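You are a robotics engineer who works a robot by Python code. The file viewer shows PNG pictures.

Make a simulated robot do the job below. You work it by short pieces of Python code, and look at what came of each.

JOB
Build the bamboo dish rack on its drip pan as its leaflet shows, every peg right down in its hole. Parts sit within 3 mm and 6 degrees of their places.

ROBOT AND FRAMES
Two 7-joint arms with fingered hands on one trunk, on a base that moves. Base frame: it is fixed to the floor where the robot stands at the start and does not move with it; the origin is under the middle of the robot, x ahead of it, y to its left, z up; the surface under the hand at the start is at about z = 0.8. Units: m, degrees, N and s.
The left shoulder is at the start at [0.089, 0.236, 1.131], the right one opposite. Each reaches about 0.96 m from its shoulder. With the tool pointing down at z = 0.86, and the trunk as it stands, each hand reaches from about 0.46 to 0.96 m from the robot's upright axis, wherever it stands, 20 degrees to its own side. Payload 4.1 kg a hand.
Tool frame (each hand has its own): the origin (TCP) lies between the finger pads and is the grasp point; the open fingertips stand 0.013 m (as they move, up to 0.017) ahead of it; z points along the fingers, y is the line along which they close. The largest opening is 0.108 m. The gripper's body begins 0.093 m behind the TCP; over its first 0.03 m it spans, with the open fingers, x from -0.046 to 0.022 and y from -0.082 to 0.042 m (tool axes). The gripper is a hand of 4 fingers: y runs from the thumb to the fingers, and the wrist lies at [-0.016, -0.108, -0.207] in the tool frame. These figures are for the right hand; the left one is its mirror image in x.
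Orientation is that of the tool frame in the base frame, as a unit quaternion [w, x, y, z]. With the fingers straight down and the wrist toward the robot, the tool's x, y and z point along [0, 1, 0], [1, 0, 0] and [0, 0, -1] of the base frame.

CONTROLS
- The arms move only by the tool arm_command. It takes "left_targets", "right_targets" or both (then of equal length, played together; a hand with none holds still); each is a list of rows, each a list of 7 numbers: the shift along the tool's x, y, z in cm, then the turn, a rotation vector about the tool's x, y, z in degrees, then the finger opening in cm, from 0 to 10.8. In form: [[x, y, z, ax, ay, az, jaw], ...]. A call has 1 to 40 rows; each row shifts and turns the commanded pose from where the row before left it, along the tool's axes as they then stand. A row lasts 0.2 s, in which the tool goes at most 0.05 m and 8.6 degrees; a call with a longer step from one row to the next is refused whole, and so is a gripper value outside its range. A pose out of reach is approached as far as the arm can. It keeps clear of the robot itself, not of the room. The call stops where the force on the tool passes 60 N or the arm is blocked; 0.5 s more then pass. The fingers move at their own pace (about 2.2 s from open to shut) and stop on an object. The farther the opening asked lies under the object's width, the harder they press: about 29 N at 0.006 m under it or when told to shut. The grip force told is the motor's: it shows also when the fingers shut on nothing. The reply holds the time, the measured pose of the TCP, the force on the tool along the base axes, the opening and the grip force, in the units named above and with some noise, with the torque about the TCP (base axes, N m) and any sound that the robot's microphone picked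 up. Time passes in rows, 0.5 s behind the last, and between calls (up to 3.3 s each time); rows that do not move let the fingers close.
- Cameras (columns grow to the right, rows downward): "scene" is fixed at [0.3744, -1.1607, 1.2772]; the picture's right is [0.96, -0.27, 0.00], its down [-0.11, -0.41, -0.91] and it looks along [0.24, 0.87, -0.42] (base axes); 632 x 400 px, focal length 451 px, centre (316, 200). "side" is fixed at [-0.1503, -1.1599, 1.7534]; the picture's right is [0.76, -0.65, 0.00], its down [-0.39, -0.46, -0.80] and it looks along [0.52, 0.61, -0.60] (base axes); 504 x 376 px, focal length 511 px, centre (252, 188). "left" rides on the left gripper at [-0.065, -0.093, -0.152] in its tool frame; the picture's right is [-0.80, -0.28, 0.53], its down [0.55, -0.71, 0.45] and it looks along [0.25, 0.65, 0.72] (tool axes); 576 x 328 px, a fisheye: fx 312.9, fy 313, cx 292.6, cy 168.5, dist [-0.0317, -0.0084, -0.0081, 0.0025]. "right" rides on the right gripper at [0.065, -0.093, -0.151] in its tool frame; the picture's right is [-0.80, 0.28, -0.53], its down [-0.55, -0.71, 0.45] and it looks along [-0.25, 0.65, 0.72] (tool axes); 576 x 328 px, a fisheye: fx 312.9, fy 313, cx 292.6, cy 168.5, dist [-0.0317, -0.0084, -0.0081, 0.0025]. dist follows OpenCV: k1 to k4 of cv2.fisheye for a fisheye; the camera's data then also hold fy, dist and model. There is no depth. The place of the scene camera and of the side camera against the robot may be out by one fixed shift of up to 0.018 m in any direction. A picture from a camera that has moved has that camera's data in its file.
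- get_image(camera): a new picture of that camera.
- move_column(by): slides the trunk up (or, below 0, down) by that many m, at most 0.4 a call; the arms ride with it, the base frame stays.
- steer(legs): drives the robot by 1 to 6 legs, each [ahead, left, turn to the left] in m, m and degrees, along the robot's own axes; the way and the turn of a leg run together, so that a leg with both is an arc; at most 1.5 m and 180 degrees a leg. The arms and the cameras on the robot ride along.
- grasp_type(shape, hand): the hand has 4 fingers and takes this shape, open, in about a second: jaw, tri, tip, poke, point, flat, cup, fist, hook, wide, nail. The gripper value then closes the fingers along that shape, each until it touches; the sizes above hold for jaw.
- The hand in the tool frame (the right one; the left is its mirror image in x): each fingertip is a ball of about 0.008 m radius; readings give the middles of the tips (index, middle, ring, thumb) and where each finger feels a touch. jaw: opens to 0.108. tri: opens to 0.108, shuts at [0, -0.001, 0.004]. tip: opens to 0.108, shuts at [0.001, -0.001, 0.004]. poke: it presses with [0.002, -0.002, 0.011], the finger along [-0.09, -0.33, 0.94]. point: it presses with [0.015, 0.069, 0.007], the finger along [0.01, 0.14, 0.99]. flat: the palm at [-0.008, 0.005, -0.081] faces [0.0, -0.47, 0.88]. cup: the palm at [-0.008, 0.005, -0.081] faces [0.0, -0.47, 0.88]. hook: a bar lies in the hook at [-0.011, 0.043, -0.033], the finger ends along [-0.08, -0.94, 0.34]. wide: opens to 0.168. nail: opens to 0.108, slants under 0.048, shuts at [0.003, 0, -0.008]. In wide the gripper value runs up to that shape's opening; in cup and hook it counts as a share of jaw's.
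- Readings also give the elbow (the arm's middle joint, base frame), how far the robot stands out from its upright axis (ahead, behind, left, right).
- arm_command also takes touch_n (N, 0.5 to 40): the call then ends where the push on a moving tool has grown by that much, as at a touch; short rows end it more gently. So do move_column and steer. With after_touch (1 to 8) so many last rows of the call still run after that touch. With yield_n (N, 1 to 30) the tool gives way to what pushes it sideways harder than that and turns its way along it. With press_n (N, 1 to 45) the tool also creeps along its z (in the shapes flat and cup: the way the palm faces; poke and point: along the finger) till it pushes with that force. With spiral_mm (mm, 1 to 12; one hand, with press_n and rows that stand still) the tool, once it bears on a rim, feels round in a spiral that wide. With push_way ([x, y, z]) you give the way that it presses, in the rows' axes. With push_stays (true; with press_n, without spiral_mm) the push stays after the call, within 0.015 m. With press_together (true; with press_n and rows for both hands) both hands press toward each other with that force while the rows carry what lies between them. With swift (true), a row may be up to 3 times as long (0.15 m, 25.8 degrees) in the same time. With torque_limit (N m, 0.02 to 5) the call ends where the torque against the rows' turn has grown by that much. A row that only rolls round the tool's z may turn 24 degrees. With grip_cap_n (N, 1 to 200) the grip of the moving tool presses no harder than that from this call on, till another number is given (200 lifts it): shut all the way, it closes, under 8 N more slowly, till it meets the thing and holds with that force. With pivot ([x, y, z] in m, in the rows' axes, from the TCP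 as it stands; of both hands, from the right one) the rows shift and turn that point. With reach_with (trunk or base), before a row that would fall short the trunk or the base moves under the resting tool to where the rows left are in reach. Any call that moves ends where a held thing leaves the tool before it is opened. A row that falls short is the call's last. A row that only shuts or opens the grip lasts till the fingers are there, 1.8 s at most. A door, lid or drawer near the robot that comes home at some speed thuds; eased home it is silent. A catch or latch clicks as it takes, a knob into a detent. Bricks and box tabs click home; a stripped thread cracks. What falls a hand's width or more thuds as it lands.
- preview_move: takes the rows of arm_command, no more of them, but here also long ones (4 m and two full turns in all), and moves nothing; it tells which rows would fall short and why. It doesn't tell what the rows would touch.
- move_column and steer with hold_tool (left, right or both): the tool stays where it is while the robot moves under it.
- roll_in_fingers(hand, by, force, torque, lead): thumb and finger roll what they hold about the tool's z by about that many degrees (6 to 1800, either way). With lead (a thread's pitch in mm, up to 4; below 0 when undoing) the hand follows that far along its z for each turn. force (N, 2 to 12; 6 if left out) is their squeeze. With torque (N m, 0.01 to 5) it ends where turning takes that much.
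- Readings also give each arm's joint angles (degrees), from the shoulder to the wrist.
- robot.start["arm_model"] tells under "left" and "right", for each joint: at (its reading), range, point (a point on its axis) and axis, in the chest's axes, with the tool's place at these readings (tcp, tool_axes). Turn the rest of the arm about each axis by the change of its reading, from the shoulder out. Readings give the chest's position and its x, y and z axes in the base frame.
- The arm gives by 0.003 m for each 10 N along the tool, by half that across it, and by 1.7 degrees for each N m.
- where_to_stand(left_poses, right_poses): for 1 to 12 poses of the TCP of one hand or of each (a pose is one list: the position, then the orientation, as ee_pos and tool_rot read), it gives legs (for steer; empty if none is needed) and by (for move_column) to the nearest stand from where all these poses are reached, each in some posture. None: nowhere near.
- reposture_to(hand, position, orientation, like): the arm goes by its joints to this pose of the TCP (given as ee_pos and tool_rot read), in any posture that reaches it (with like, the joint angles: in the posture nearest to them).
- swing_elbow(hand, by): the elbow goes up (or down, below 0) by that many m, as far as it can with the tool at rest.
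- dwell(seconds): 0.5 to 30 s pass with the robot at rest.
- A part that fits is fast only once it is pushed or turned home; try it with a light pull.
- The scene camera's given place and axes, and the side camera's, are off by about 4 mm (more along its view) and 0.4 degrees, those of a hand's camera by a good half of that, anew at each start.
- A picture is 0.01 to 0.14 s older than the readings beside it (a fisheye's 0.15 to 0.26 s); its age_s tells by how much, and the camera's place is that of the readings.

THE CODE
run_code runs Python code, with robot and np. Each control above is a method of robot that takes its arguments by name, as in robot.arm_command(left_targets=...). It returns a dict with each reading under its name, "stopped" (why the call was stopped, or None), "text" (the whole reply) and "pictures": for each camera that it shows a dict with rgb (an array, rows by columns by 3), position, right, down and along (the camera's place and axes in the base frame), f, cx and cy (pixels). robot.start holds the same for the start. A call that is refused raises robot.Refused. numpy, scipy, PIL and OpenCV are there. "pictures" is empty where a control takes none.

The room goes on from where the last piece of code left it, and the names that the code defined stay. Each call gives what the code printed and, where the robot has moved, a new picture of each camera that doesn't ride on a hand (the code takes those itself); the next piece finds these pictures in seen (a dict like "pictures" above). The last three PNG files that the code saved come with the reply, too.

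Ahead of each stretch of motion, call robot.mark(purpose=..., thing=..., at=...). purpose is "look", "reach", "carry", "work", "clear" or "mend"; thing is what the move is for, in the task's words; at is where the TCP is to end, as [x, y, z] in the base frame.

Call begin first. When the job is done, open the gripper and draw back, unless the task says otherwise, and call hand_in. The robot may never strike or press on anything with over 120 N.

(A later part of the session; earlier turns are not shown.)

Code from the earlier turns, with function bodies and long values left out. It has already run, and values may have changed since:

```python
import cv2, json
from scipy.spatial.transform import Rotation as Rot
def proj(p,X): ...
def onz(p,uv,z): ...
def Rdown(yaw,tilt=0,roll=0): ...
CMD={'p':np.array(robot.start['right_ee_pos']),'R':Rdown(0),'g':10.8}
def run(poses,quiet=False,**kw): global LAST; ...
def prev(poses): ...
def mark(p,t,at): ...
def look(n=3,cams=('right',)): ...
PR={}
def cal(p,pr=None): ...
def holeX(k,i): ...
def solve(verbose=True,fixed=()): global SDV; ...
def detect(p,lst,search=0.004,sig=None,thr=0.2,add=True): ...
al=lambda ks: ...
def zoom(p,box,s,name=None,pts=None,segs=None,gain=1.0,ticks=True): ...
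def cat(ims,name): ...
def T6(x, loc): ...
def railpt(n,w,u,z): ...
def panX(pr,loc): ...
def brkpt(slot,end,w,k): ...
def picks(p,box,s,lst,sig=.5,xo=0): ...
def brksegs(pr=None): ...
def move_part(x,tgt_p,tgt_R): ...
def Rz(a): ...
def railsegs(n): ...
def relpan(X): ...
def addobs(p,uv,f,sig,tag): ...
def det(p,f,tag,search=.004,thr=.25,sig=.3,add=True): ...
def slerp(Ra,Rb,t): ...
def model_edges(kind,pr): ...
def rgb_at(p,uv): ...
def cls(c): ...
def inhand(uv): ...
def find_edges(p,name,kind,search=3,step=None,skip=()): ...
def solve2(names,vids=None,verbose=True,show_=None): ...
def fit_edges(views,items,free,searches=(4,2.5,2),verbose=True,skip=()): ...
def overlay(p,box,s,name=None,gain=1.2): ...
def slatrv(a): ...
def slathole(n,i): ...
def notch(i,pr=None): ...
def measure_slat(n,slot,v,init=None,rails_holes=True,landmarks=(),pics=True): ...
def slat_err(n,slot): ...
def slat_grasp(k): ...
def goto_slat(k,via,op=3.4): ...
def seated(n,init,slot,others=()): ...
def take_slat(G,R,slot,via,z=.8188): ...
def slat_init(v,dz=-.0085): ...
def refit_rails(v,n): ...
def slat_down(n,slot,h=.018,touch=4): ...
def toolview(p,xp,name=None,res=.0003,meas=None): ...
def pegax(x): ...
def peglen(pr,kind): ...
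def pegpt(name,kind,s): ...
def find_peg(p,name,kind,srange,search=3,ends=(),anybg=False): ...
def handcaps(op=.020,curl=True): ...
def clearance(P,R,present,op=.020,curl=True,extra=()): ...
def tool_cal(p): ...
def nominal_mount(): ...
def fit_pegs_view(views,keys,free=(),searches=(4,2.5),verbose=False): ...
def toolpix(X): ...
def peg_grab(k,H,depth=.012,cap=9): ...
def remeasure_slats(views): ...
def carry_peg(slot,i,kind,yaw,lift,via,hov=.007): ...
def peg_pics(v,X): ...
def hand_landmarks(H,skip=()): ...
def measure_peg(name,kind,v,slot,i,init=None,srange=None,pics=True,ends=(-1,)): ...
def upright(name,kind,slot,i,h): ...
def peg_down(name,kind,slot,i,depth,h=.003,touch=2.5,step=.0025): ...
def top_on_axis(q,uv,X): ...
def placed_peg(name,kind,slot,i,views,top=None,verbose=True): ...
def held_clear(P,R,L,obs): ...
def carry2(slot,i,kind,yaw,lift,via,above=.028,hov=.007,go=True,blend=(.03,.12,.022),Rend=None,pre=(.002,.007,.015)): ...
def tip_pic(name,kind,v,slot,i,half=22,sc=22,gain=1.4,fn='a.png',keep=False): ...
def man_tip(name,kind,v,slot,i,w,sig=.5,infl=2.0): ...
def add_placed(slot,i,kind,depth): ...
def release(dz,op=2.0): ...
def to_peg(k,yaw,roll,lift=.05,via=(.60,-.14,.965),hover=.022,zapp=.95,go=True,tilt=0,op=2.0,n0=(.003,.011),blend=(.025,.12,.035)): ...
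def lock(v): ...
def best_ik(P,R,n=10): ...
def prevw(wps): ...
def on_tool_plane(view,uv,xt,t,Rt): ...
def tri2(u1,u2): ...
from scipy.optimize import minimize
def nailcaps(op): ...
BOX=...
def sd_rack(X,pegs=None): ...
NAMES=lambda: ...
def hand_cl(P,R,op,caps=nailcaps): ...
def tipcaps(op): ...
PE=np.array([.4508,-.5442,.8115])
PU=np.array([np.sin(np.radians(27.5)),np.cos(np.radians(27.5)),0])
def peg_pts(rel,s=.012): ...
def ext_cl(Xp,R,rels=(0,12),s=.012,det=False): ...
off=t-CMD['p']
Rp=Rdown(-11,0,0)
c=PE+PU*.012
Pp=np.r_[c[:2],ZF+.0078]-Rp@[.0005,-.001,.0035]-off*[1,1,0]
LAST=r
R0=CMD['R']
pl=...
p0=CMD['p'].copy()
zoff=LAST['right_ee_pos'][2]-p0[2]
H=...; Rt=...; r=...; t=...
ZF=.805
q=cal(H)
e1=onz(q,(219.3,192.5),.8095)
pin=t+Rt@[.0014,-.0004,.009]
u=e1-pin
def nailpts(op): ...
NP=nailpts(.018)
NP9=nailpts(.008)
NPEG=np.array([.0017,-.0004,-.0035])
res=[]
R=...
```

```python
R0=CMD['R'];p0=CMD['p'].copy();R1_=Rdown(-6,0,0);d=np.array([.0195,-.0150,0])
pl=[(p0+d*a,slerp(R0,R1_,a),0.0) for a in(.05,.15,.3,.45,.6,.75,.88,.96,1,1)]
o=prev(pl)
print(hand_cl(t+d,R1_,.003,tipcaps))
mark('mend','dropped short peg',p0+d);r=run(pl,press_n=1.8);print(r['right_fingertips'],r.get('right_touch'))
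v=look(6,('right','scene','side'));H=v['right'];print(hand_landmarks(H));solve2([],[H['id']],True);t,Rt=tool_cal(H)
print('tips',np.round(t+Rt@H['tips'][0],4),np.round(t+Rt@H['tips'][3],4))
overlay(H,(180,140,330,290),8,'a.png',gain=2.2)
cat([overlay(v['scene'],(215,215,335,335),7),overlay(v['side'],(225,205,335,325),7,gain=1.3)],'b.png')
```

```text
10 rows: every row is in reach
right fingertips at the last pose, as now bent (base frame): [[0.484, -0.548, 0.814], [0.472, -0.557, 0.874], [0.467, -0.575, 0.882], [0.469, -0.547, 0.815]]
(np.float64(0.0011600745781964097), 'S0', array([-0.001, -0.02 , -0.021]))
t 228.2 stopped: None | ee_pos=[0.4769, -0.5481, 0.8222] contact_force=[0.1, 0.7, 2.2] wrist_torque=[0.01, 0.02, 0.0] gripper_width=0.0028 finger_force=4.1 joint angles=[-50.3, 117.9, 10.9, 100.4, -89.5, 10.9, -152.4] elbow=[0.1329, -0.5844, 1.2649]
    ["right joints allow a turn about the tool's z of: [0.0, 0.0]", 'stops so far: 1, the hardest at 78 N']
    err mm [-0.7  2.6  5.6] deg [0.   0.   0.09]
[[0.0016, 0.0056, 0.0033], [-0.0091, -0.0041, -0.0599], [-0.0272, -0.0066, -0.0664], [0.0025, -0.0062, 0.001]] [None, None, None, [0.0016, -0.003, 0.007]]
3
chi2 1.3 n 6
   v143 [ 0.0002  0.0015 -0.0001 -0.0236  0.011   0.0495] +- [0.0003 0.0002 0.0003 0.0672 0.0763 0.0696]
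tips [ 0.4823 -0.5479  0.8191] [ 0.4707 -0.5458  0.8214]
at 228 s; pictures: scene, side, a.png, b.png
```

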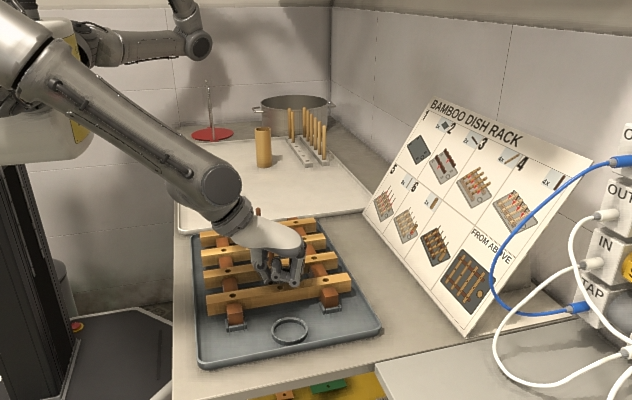

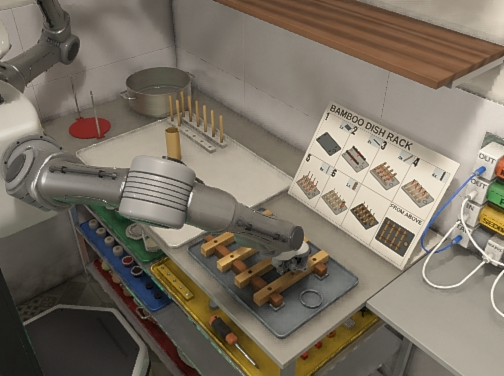

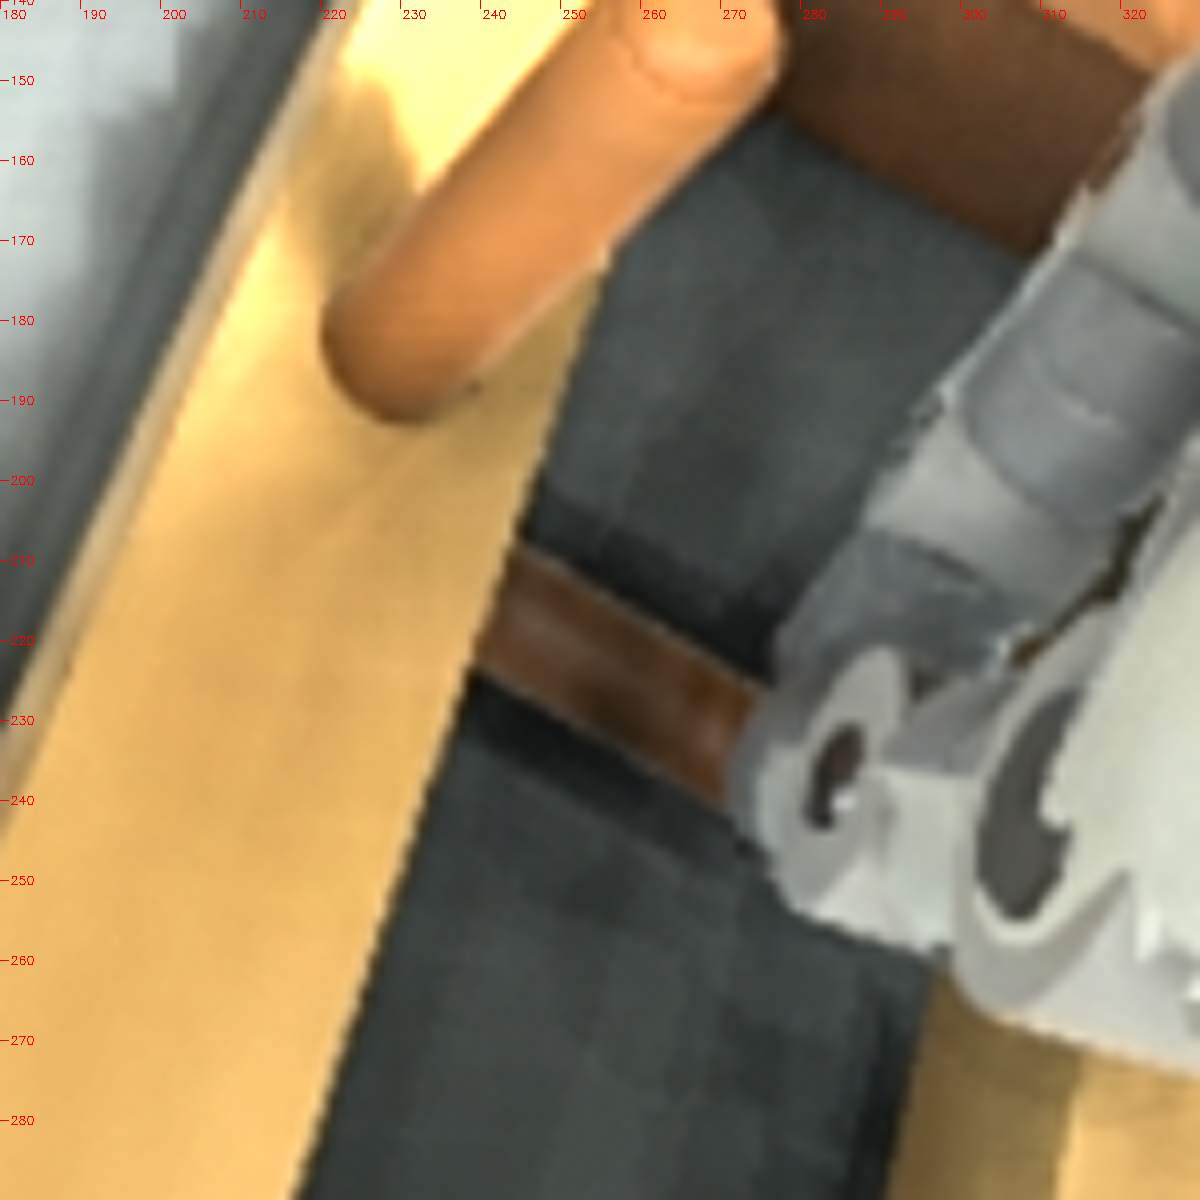

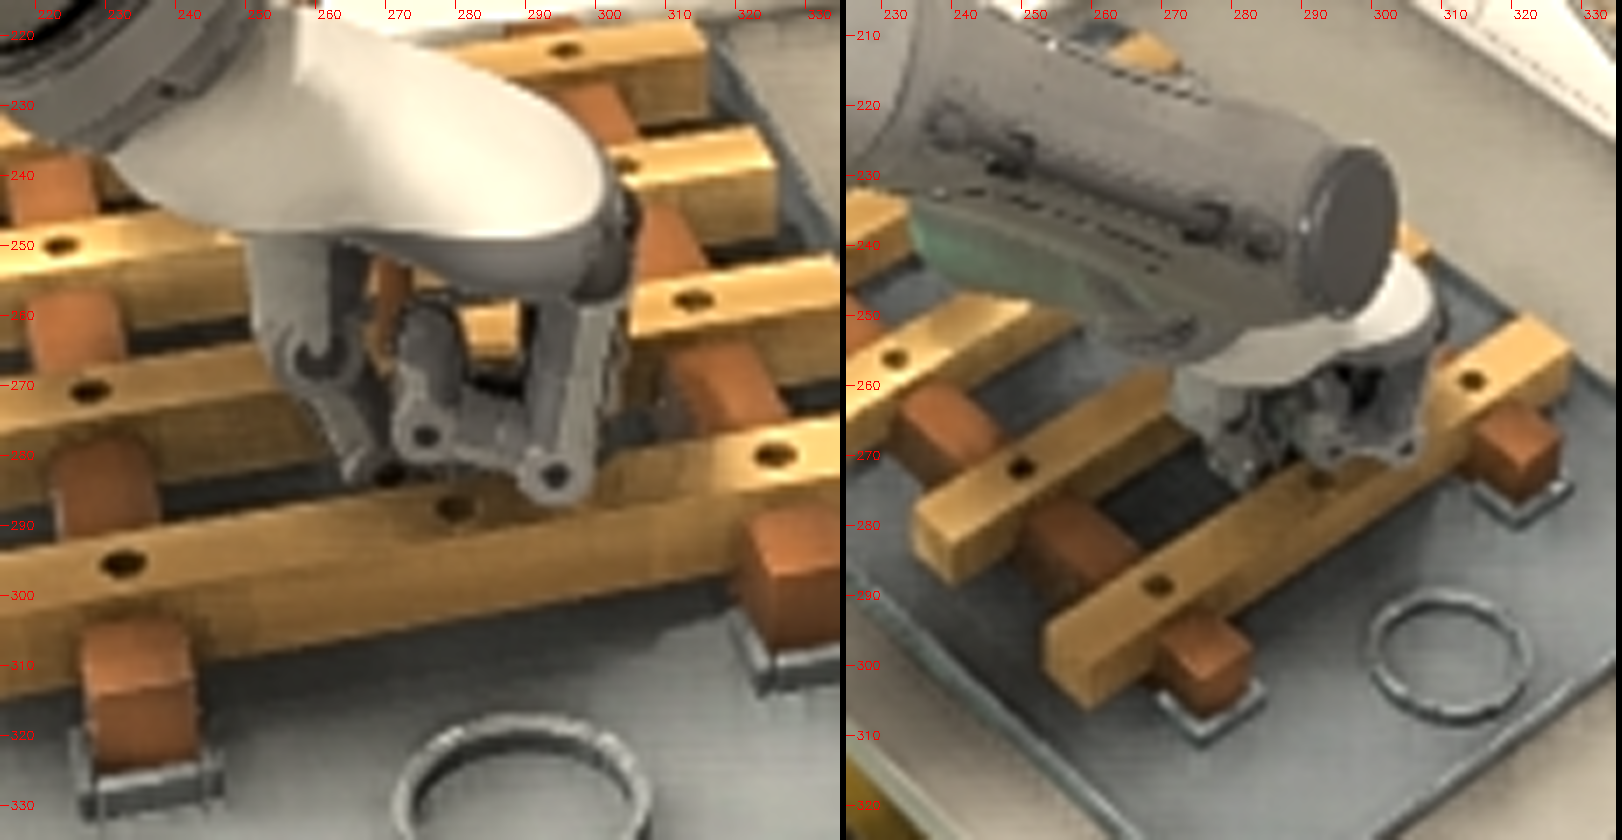

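```python
q=cal(H);A=onz(q,(241.5,215.7),.8095);B=onz(q,(272,233.6),.8095);print(np.round(A,4),np.round(B,4),np.degrees(np.arctan2(*(A-B)[:2])),np.round(t,4),np.round(q['position'],3))
print(hand_cl(t+[.001,.0165,-.003],Rt,.015,tipcaps))
for y in(-.490,-.492,-.494): print(y,np.round(proj(q,np.array([A[0]+(y-A[1])*(A-B)[0]/(A-B)[1],y,.8095])),1))
```

```text
[ 0.4786 -0.5213  0.8095] [ 0.4767 -0.5439  0.8095] 4.787874490570351 [ 0.4766 -0.5489  0.8224] [ 0.39  -0.474  0.974]
(np.float64(0.007458519539822147), 'S0', array([-0.031,  0.024, -0.04 ]))
-0.49 [197.6 188.6]
-0.492 [200.4 190.4]
-0.494 [203.2 192.2]
at 228 s; pictures: none, as the robot has not moved
```

```python
CMD['p'][2]=.8202;p0=CMD['p'].copy();R=CMD['R']
u=np.array([np.sin(np.radians(4.8)),np.cos(np.radians(4.8)),0]);p1=p0+u*.0165+[.0003,0,0]
pl=[(p0,R,1.5)]+[(p0+(p1-p0)*a,R,1.5) for a in(.2,.55,.85,1)]
o=prev(pl+[(p1-[0,0,.003],R,1.5)])
mark('mend','dropped short peg',p1);r=run(pl)
r=run([(p1-[0,0,dz],R,1.5) for dz in(.001,.002,.003,.004,.005,.006)],touch_n=1.8);print(r['right_fingertips'],r.get('right_touch'))
if r['stopped']: CMD['p'][2]=r['right_ee_pos'][2]-.0014
v=look(6,('right','scene','side'));H=v['right'];print(hand_landmarks(H));solve2([],[H['id']],True);t,Rt=tool_cal(H)
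print('tips',np.round(t+Rt@H['tips'][0],4),np.round(t+Rt@H['tips'][3],4),hand_cl(t,Rt,.015,tipcaps))
overlay(H,(180,140,330,290),8,'a.png',gain=2.2)
```

```text
6 rows: every row is in reach
right fingertips at the last pose, as now bent (base frame): [[0.484, -0.531, 0.815], [0.474, -0.541, 0.878], [0.47, -0.559, 0.885], [0.473, -0.53, 0.816]]
t 230.3 stopped: None | ee_pos=[0.4791, -0.5327, 0.8222] contact_force=[-0.8, -0.1, 0.3] wrist_torque=[-0.04, 0.02, 0.02] gripper_width=0.0136 finger_force=0.1 joint angles=[-50.3, 120.0, 12.5, 102.8, -101.0, 12.3, -138.4] elbow=[0.1416, -0.5792, 1.2737]
    ["right joints allow a turn about the tool's z of: [0.0, 0.0]", 'stops so far: 1, the hardest at 78 N']
    err mm [-0.1  1.5  2. ] deg [-0.01 -0.16  0.09]
t 231.9 stopped: stopped in row 5 (right hand): the force on the tool changed by as much as was asked; the commanded pose now lies on the row's line, as far along as the tool got | ee_pos=[0.4787, -0.5332, 0.8187] contact_force=[-0.2, 0.7, 2.1] wrist_torque=[-0.01, -0.03, -0.06] gripper_width=0.0144 finger_force=0.0 joint angles=[-52.1, 120.9, 13.5, 102.4, -102.0, 11.5, -136.8] elbow=[0.1489, -0.5822, 1.2768]
    ["right joints allow a turn about the tool's z of: [0.0, 0.0]", 'stops so far: 1, the hardest at 78 N', "stopped in row 5 (right hand): the force on the tool changed by as much as was asked; the commanded pose now lies on the row's line, as far along as the tool got"]
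    err mm [-0.5  1.   4.5] deg [0.   0.   0.09]
[[0.0003, 0.0148, 0.0035], [-0.0085, -0.0033, -0.0512], [-0.0281, -0.0084, -0.0597], [-0.0002, -0.0156, 0.0032]] [[0.0033, 0.0163, 0.0128], None, None, [0.0039, -0.0185, 0.0137]]
3
chi2 1.2 n 6
   v146 [ 0.0011  0.0008 -0.0019 -0.0214 -0.0027  0.022 ] +- [0.0003 0.0002 0.0002 0.0685 0.0755 0.0682]
tips [ 0.4932 -0.5342  0.8149] [ 0.4629 -0.5316  0.8152] (np.float64(0.006492178588055083), 'S0', array([-0.031,  0.024, -0.04 ]))
at 232 s; pictures: scene, side, a.png
```

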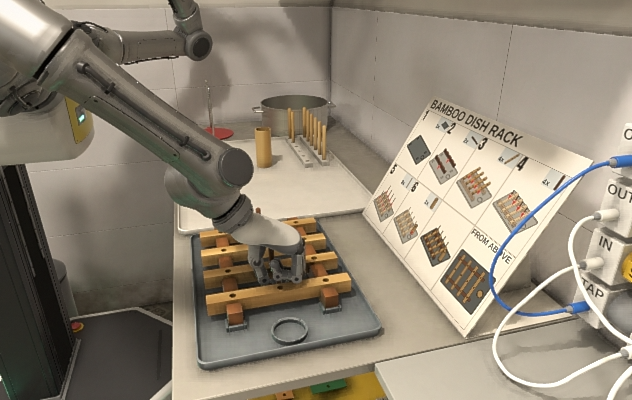

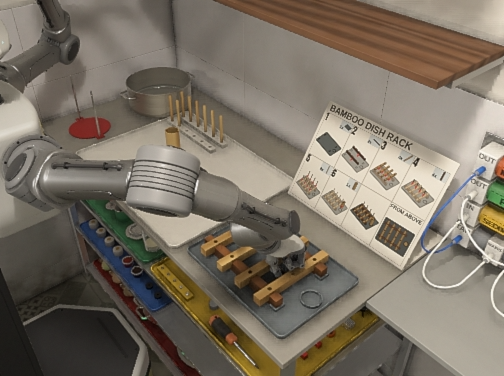

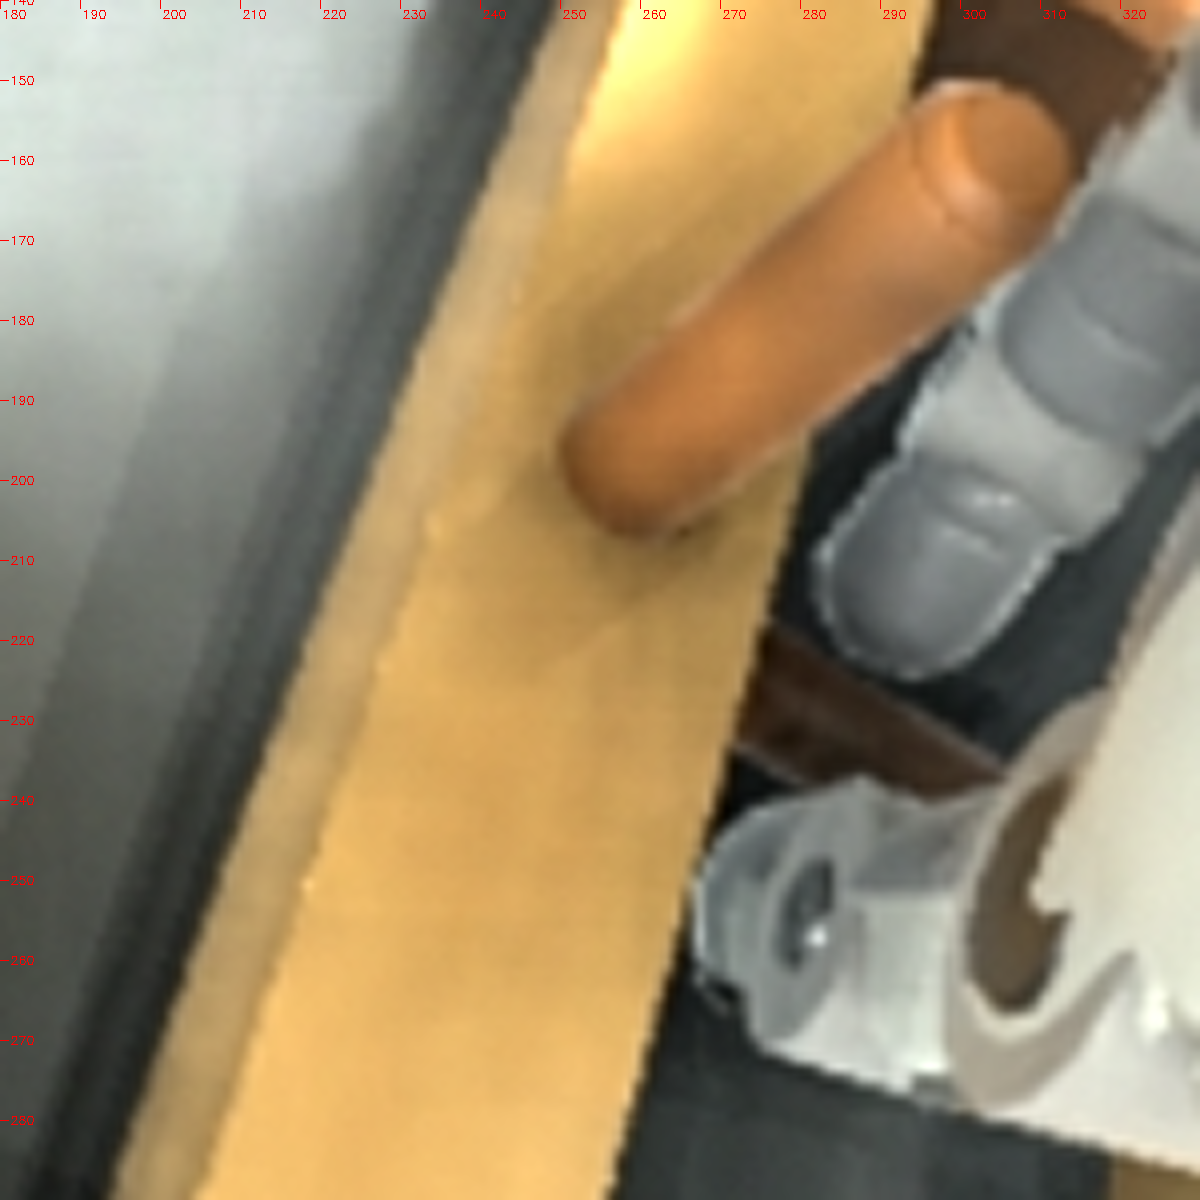

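```python
p0=CMD['p'].copy();R=CMD['R'];d=np.array([.0005,-.0152,0])
mark('mend','dropped short peg',p0+d)
r=run([(p0,R,0.0)]+[(p0+d*a,R,0.0) for a in(.06,.2,.4,.6,.8,.94,1,1)],grip_cap_n=3);print(r['right_fingertips'],r.get('right_touch'))
Rn=Rdown(-7,-9,-8);Ph=np.array([.479,-.541,.872]);p1=CMD['p'].copy()
pl=[(p1,R,1.6),(p1+[0,.001,.003],R,1.6),(p1+[0,.004,.012],R,1.6),(p1+[0,.006,.027],slerp(R,Rn,.2),1.6),(p1+[0,.007,.042],slerp(R,Rn,.55),1.6),(Ph-[0,0,.003],slerp(R,Rn,.88),1.6),(Ph,Rn,1.6)]
o=prev(pl)
if not r['stopped']:
    mark('mend','dropped short peg',Ph);r=run(pl)
    r=robot.grasp_type(shape='nail',hand='right');LAST=r
    v=look(6,('right','scene','side'));H=v['right'];print(hand_landmarks(H));solve2([],[H['id']],True);t,Rt=tool_cal(H)
    overlay(H,(130,120,330,328),6,'a.png',gain=2)
    cat([overlay(v['scene'],(215,215,335,335),7,gain=1.5),overlay(v['side'],(225,205,335,325),7,gain=1.5)],'b.png')
```

```text
t 233.8 stopped: None | ee_pos=[0.4784, -0.5472, 0.8199] contact_force=[-1.5, 1.1, 3.3] wrist_torque=[0.03, 0.01, -0.04] gripper_width=0.0014 finger_force=2.9 joint angles=[-51.3, 120.6, 9.8, 100.1, -89.5, 8.3, -150.3] elbow=[0.1477, -0.582, 1.2686]
    ["right joints allow a turn about the tool's z of: [0.0, 0.0]", 'stops so far: 1, the hardest at 78 N']
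    err mm [-1.3  2.2  2.6] deg [-0.09 -0.08  0.09]
[[0.0005, 0.0091, 0.0048], [-0.009, -0.004, -0.0573], [-0.0272, -0.0054, -0.0658], [0.0008, -0.0102, 0.0026]] [[0.0006, 0.0042, 0.0073], None, None, [0.0017, -0.0042, 0.0071]]
7 rows: every row is in reach
right fingertips at the last pose, as now bent (base frame): [[0.488, -0.54, 0.869], [0.466, -0.539, 0.929], [0.46, -0.555, 0.939], [0.469, -0.538, 0.868]]
t 236.6 stopped: None | ee_pos=[0.4785, -0.54, 0.8734] contact_force=[0.1, 0.6, 0.2] wrist_torque=[-0.02, -0.01, 0.03] gripper_width=0.0171 finger_force=0.0 joint angles=[-8.0, 118.4, -18.5, 117.0, -134.4, 25.1, -109.6] elbow=[0.1075, -0.583, 1.2896]
    ["right joints allow a turn about the tool's z of: [360.0, -90.0]", 'stops so far: 1, the hardest at 78 N']
    err mm [-0.5  1.   1.4] deg [ 0.22 -0.3   0.05]
4
chi2 3.4 n 8
   v149 [-0.0002  0.001   0.     -0.0121  0.0391  0.0213] +- [0.0003 0.0003 0.0003 0.0677 0.0729 0.0695]
at 237 s; pictures: scene, side, a.png, b.png
```

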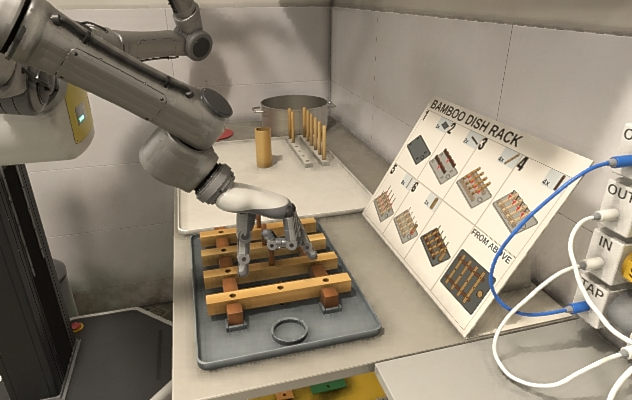

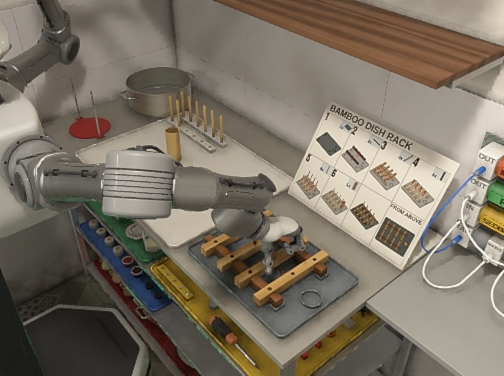

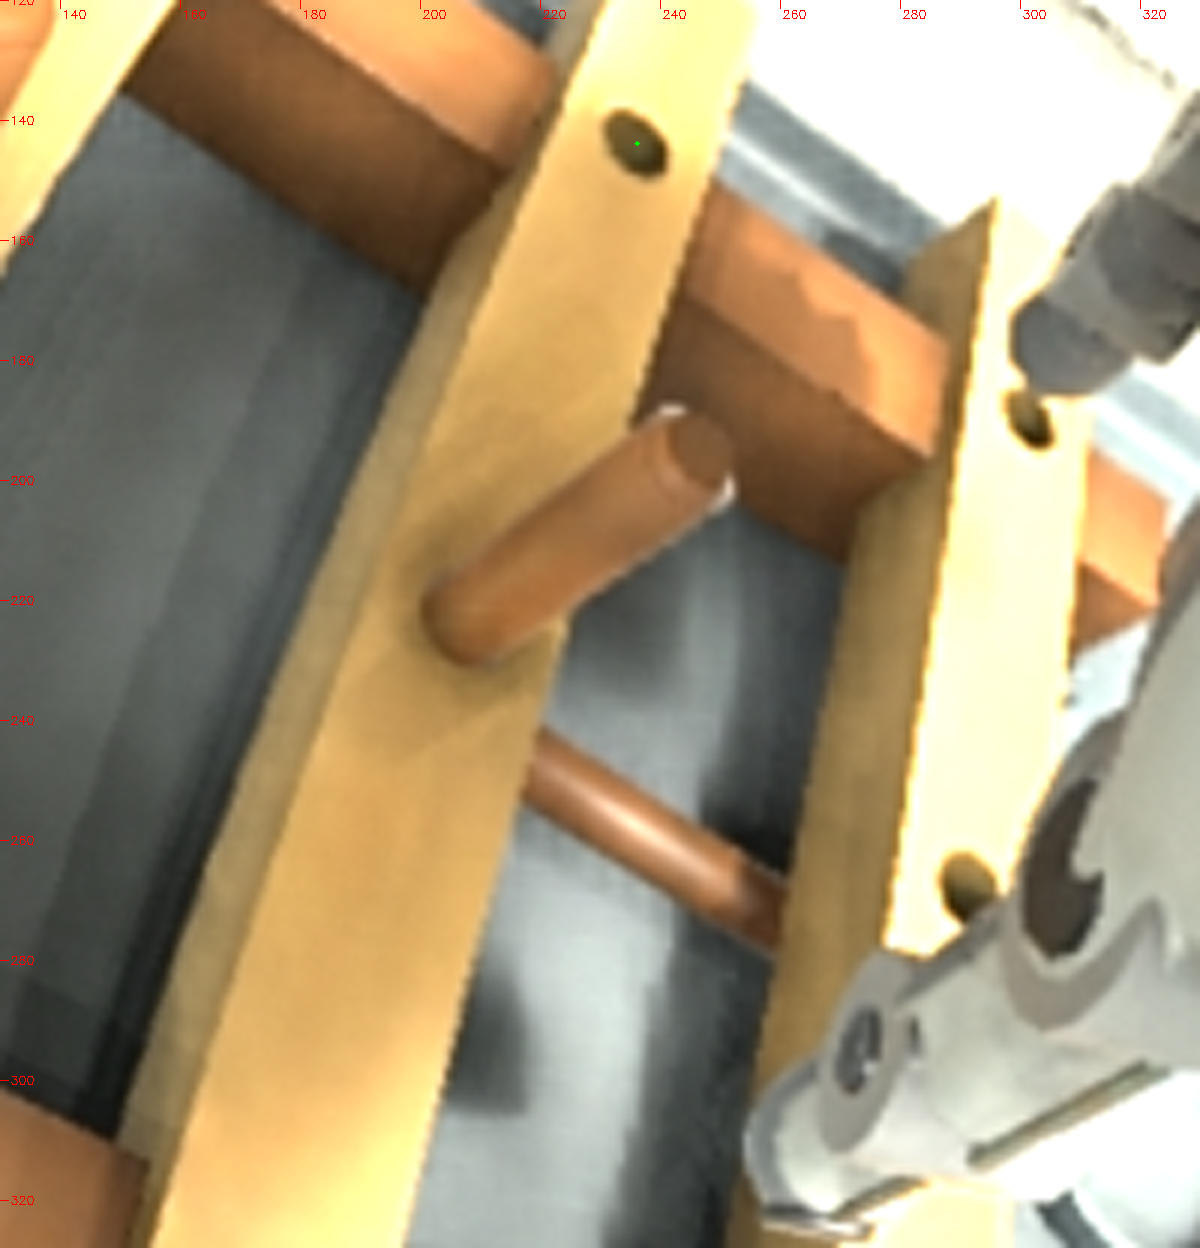

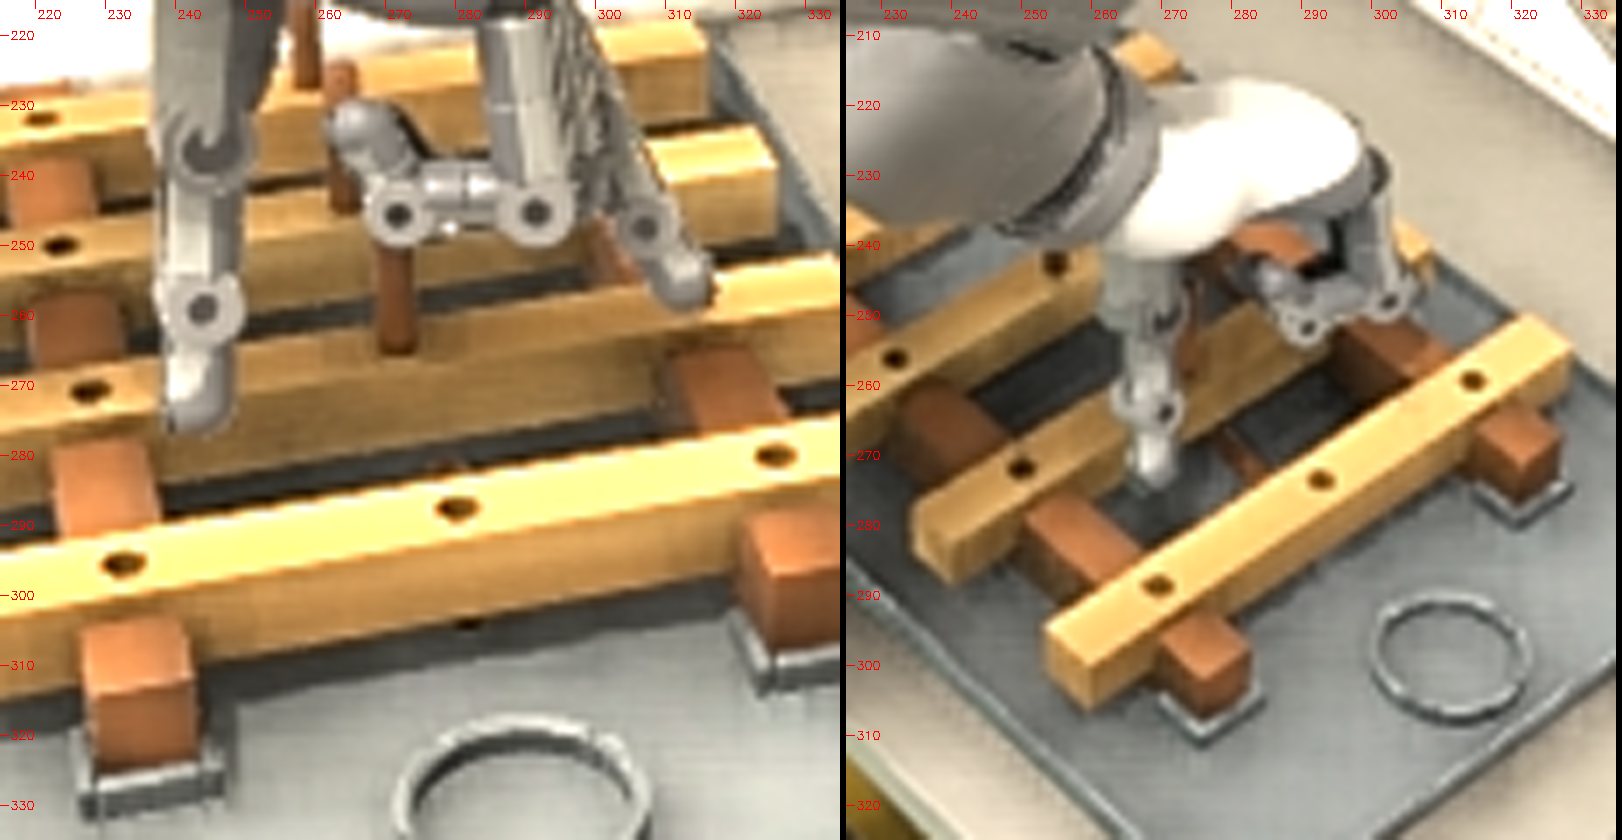

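```python
q=cal(H);A=onz(q,(220,248.2),.8097);B=onz(q,(259,272.5),.8097);print(np.round(A,4),np.round(B,4),np.degrees(np.arctan2(*(A-B)[:2])),np.round(t,4))
u=(A-B)/np.linalg.norm(A-B)
def pegdraw(view,E,box,sc,gain):
    im=zoom(view,box,sc,gain=gain);q=cal(view);n=np.cross(u,[0,0,1])
    for Ec in(E,E-u*.06):
        for th in np.linspace(0,2*np.pi,17):
            w=(proj(q,Ec+.0042*(n*np.cos(th)+np.array([0,0,np.sin(th)])))-box[:2]+.5)*sc;cv2.circle(im,(int(w[0]),int(w[1])),2,(0,255,255),-1)
    return im
E=A+u*((-.518-A[1])/u[1]);print(E,E-u*.06)
cat([pegdraw(v['scene'],E,np.array((265,272,300,312)),22,2.2),pegdraw(v['side'],E,np.array((265,252,300,292)),22,2.2)],'b.png')
```

```text
[ 0.4819 -0.5278  0.8097] [ 0.4786 -0.5652  0.8097] 5.097006953027387 [ 0.4783 -0.5401  0.873 ]
[ 0.4828 -0.518   0.8097] [ 0.4775 -0.5778  0.8097]
at 237 s; pictures: b.png
```

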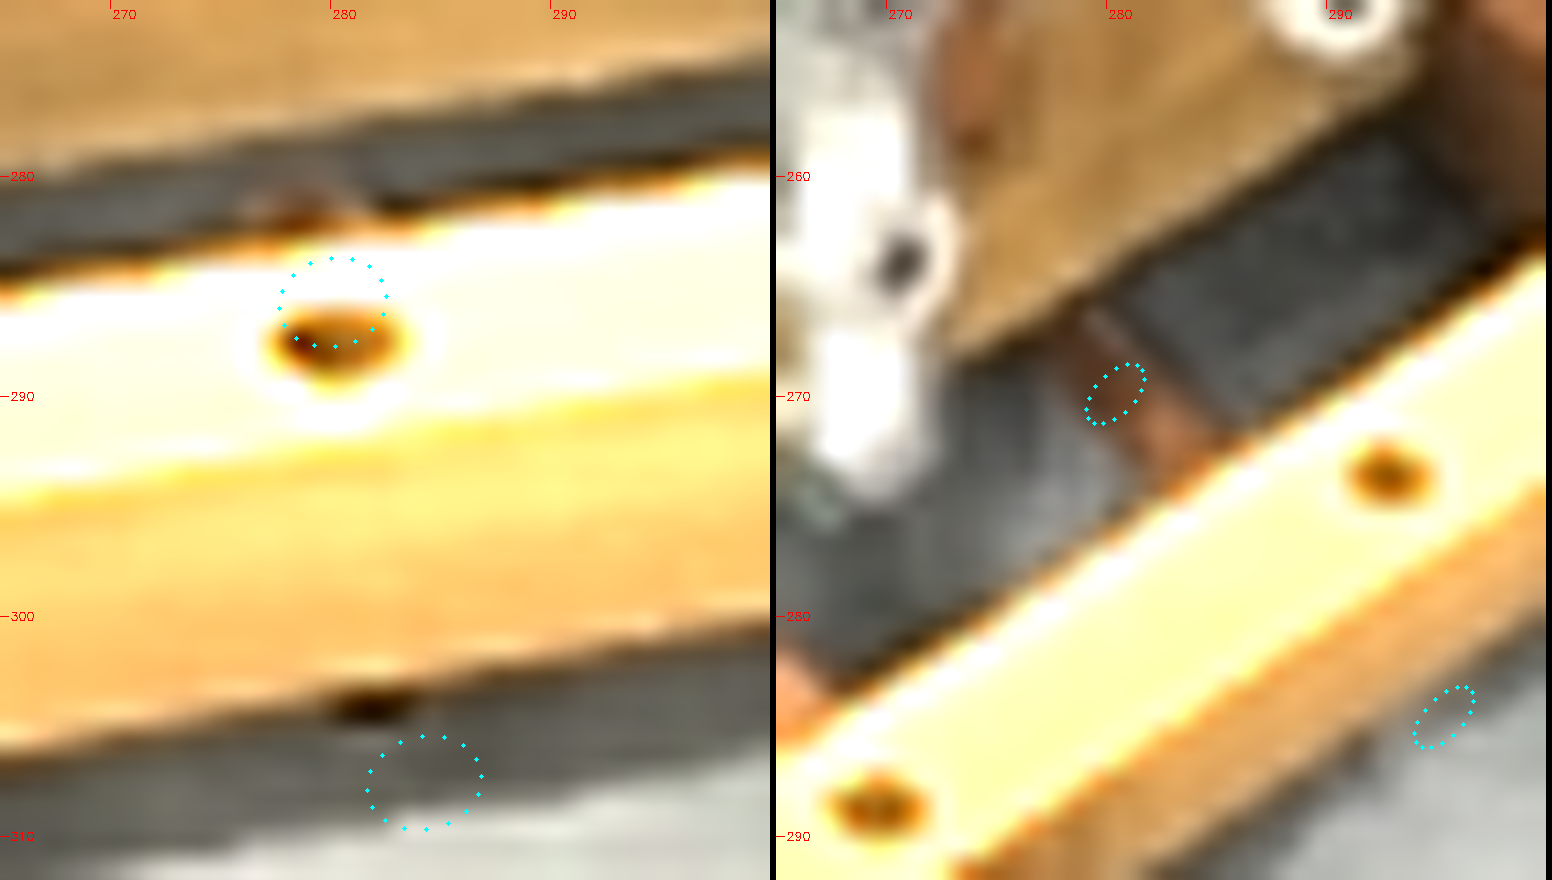

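```python
E=A+u*((-.507-A[1])/u[1]);print(E,E-u*.06)
Rn=Rdown(-5,-9,-8);NPEG=np.array([.0017,-.0004,-.0025])
ut=Rn.T@u   # peg axis in the tool frame
ZH=np.array([0,0,1.])
def peg_surf(Ls):
    e1=np.cross(ut,[0,0,1]);e1/=np.linalg.norm(e1);e2=np.cross(ut,e1);P=[]
    for s in np.linspace(-Ls+.001,.06-Ls-.001,13):
        for th in np.linspace(0,2*np.pi,9)[:-1]: P.append(NPEG+ut*s+.0045*(e1*np.cos(th)+e2*np.sin(th)))
    return np.array(P)
def sd_fast(X):
    D=[]
    for c,h,n in (BOX[0],BOX[1],BOX[4],BOX[5]):
        d=np.abs(X-c)-h;D.append(np.linalg.norm(np.maximum(d,0),axis=1)+np.minimum(d.max(1),0))
    c=PR['q11'][:3];D.append(np.hypot(np.maximum(np.hypot(X[:,0]-c[0],X[:,1]-c[1])-.0045,0),np.maximum(X[:,2]-c[2],0)))
    return np.min(D,0)
def Rext(a,yw,tw):
    # a: tilt of the peg (+y end up), yw: extra yaw, tw: twist about the peg's axis
    n=np.cross(u,ZH);return Rz(yw)@Rot.from_rotvec(n*np.radians(a)).as_matrix()@Rot.from_rotvec(u*np.radians(tw)).as_matrix()@Rn
def ecl(x,a,PS):
    R=Rext(a,x[2],x[3]);P=np.array([.481,x[0]/1000,x[1]/1000])-R@NPEG
    W=NP9[:,:3]@R.T+P;h=(sd_fast(W)-NP9[:,3]).min();W2=PS@R.T+P
    return h,sd_fast(W2).min(),W2[:,2].min()-ZF,(W[:,2]-NP9[:,3]).min()-ZF
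PATH={}
for Ls in(.033,.044):
    PS=peg_surf(Ls);x=np.array([-541.,812.5,0,0]);path=[]
    for a in range(0,51,5):
        xp=x.copy();x0=x+[0,Ls*1000*np.radians(5)*np.cos(np.radians(a))*(a>0),0,0]
        def f(z):
            h,p,fl,hf=ecl(z,a,PS);return -min(h*1000,p*1000,fl*1000+1.5,hf*1000+1.5,4)+.004*(z[2]-xp[2])**2+.004*(z[3]-xp[3])**2+.002*(z[0]-xp[0])**2+.002*(z[1]-x0[1])**2
        best=min((minimize(f,x0+d,method='Nelder-Mead',options=dict(maxfev=160,initial_simplex=x0+d+np.r_[np.zeros((1,4)),np.diag([2,2,-6,4])])) for d in([0,0,0,0],[0,0,-6,0])),key=lambda r:r.fun)
        x=best.x;path.append((a,x));print(Ls,a,np.round(x,1),np.round(np.array(ecl(x,a,PS))*1000,1))
    PATH[Ls]=path
```

```text
[ 0.4838 -0.507   0.8097] [ 0.4785 -0.5668  0.8097]
0.033 0 [-538.9  812.5    0.7    2.2] [4.5 4.  3.1 2.5]
0.033 5 [-540.3  816.     2.4   -0.5] [2.6 2.6 3.7 5.7]
0.033 10 [-539.8  818.7   -0.6   -0.2] [1.8 1.8 3.8 8.6]
0.033 15 [-539.5  821.    -2.3    2.1] [ 1.4  1.4  3.4 11. ]
0.033 20 [-539.3  822.9   -2.3    4.2] [ 1.5  1.5  2.8 13. ]
0.033 25 [-539.3  824.9   -2.3    5.5] [ 1.5  1.5  2.3 14.9]
0.033 30 [-537.7  827.2   -9.     5.1] [ 1.6  1.6  2.3 16.7]
0.033 35 [-537.3  830.8  -10.2    3. ] [ 2.1  2.1  3.8 19.5]
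0.033 40 [-538.5  833.1  -10.3    4.4] [ 1.9  1.9  4.1 21.8]
0.033 45 [-539.7  835.3  -10.6    5.3] [ 1.8  1.8  4.5 23.9]
0.033 50 [-540.9  837.3   -9.7    7.6] [ 1.6  1.6  4.9 25.9]
0.044 0 [-538.9  812.5    0.7    2.2] [4.5 4.  3.1 2.5]
0.044 5 [-534.2  815.4    0.6    0.6] [6.1 3.7 2.2 5.4]
0.044 10 [-533.5  818.5    0.6   -1.2] [6.7 3.1 1.6 8.1]
0.044 15 [-530.3  821.6    0.8   -4.5] [ 7.2  2.7  1.2 10.1]
0.044 20 [-530.1  824.9   -3.    -6.5] [ 5.6  2.6  1.1 12.5]
0.044 25 [-530.   828.3   -7.5   -5.7] [ 2.7  2.7  1.2 15.9]
0.044 30 [-530.4  831.3   -7.2   -8.1] [ 2.7  2.6  1.1 18.1]
0.044 35 [-529.3  834.3   -5.3   -8.7] [ 2.8  2.7  1.2 20.7]
0.044 40 [-528.4  838.9   -4.4   -6.9] [ 3.4  3.4  2.9 25.5]
0.044 45 [-526.1  844.4   -2.4   -4.8] [ 4.   4.   5.9 31.2]
0.044 50 [-525.8  849.    -2.4   -5. ] [ 4.   4.   8.2 35.4]
at 237 s; pictures: none, as the robot has not moved
```

```python
res=[]
for yaw in(-2,-4,-6):
  for tilt in(-7,-9,-11):
    for roll in(-4,-6,-8):
        R=Rdown(yaw,tilt,roll);W=NP[:,:3]@R.T;W9=NP9[:,:3]@R.T;z=ZF-(W[:,2]-NP[:,3]).min()
        for y in(-.533,-.531):
            c=A+u*((y-A[1])/u[1]);P=np.r_[c[:2]-(R@NPEG)[:2],z];D=sd_rack(W+P)-NP[:,3];res.append((round(float(D.min())*1000,1),NAMES()[D.min(1).argmin()],yaw,tilt,roll,y,round(float(z),4)))
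res.sort(reverse=True)
for x in res[:16]: print(x)
```

```text
(4.6, 'q11', -2, -11, -6, -0.533, 0.8096)
(4.6, 'q11', -4, -11, -6, -0.533, 0.8096)
(4.0, 'S0', -2, -11, -4, -0.531, 0.8094)
(4.0, 'S0', -4, -11, -4, -0.531, 0.8094)
(3.8, 'S0', -2, -9, -6, -0.533, 0.809)
(3.7, 'S0', -2, -11, -4, -0.533, 0.8094)
(3.6, 'q11', -4, -7, -8, -0.533, 0.8085)
(3.6, 'S1', -6, -11, -6, -0.533, 0.8096)
(3.6, 'S0', -4, -9, -6, -0.533, 0.809)
(3.6, 'S0', -4, -11, -4, -0.533, 0.8094)
(3.6, 'S0', -6, -11, -4, -0.533, 0.8094)
(3.5, 'S0', -6, -9, -6, -0.533, 0.809)
(3.3, 'q11', -2, -7, -8, -0.533, 0.8085)
(3.3, 'S1', -2, -11, -6, -0.531, 0.8096)
(3.2, 'S1', -4, -11, -6, -0.531, 0.8096)
(3.1, 'q11', -2, -11, -8, -0.533, 0.8099)
at 237 s; pictures: none, as the robot has not moved
```

```python
Rn=Rdown(-4,-9,-5);c=A+u*((-.5315-A[1])/u[1]);off=t-CMD['p'];print(np.round(off*1000,1))
Pn=np.r_[c[:2]-(Rn@NPEG)[:2]-off[:2],.808];p0=CMD['p'].copy();R0=CMD['R'];top=np.r_[Pn[:2],.868]
pl=[(p0+(top-p0)*a,slerp(R0,Rn,a),1.8) for a in(.2,.5,.8,1)]+[(top,Rn,1.8)]*5
dn=[(np.r_[Pn[:2],z],Rn,1.8) for z in np.r_[np.arange(.864,.818,-.005),.817,.816,.816,.816]]
o=prev(pl+dn+[(Pn,Rn,1.8)])
mark('mend','dropped short peg',Pn);r=run(pl,quiet=True);print(r['right_gripper_width'],r['right_fingertips'])
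if r['right_gripper_width']<.023:
    r=run(dn,touch_n=2.5);print(r['right_fingertips'],r.get('right_touch'))
    v=look(6,('right','scene','side'));H=v['right'];print(hand_landmarks(H));solve2([],[H['id']],True);t,Rt=tool_cal(H)
    print('tips',np.round(t+Rt@H['tips'][0],4),np.round(t+Rt@H['tips'][3],4),'pinch',np.round(t+Rt@NPEG,4),'peg point',np.round(c,4))
    D=sd_rack(NP[:,:3]@Rt.T+np.r_[t[:2],.8088])-NP[:,3];print(dict(zip(NAMES(),np.round(D.min(1)*1000,1))))
    overlay(H,(180,100,380,300),6,'a.png',gain=2)
    cat([overlay(v['scene'],(225,225,335,335),8),overlay(v['side'],(235,215,335,325),8,gain=1.3)],'b.png')
```

```text
[-0.7  0.9  1. ]
24 rows: every row is in reach
right fingertips at the last pose, as now bent (base frame): [[0.538, -0.536, 0.813], [0.47, -0.538, 0.859], [0.465, -0.553, 0.869], [0.424, -0.537, 0.797]]
0.0182 [[0.0022, 0.0168, -0.0065], [-0.0087, -0.0035, -0.0511], [-0.0273, -0.0073, -0.0588], [0.0008, -0.0178, -0.0091]]
t 242.7 stopped: None | ee_pos=[0.4824, -0.5325, 0.8176] contact_force=[0.8, 0.1, -0.6] wrist_torque=[0.0, -0.01, 0.0] gripper_width=0.0182 finger_force=0.1 joint angles=[-11.2, 105.2, -15.1, 112.7, -133.6, 24.8, -122.5] elbow=[0.09, -0.6103, 1.2111]
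    ["right joints allow a turn about the tool's z of: [340.0, 0.0]", 'stops so far: 1, the hardest at 78 N']
    err mm [-0.6  1.9  1.6] deg [-0.01 -0.17  0.36]
[[0.0022, 0.0168, -0.0065], [-0.0087, -0.0035, -0.0511], [-0.0273, -0.0073, -0.0588], [0.0008, -0.0178, -0.0091]] None
3
chi2 2.2 n 6
   v152 [ 0.0003  0.0002 -0.0005 -0.0673  0.0256  0.0516] +- [0.0003 0.0002 0.0002 0.0649 0.0748 0.0717]
tips [ 0.4979 -0.5306  0.8259] [ 0.4633 -0.53    0.8231] pinch [ 0.4815 -0.5306  0.8193] peg point [ 0.4816 -0.5315  0.8097]
{'S0': np.float64(3.4), 'S1': np.float64(3.6), 'S2': np.float64(69.4), 'S3': np.float64(96.4), 'R1s': np.float64(15.7), 'R2s': np.float64(20.8), 'q31': np.float64(115.7), 'q21': np.float64(68.0), 'q11': np.float64(4.5)}
at 243 s; pictures: scene, side, a.png, b.png
```

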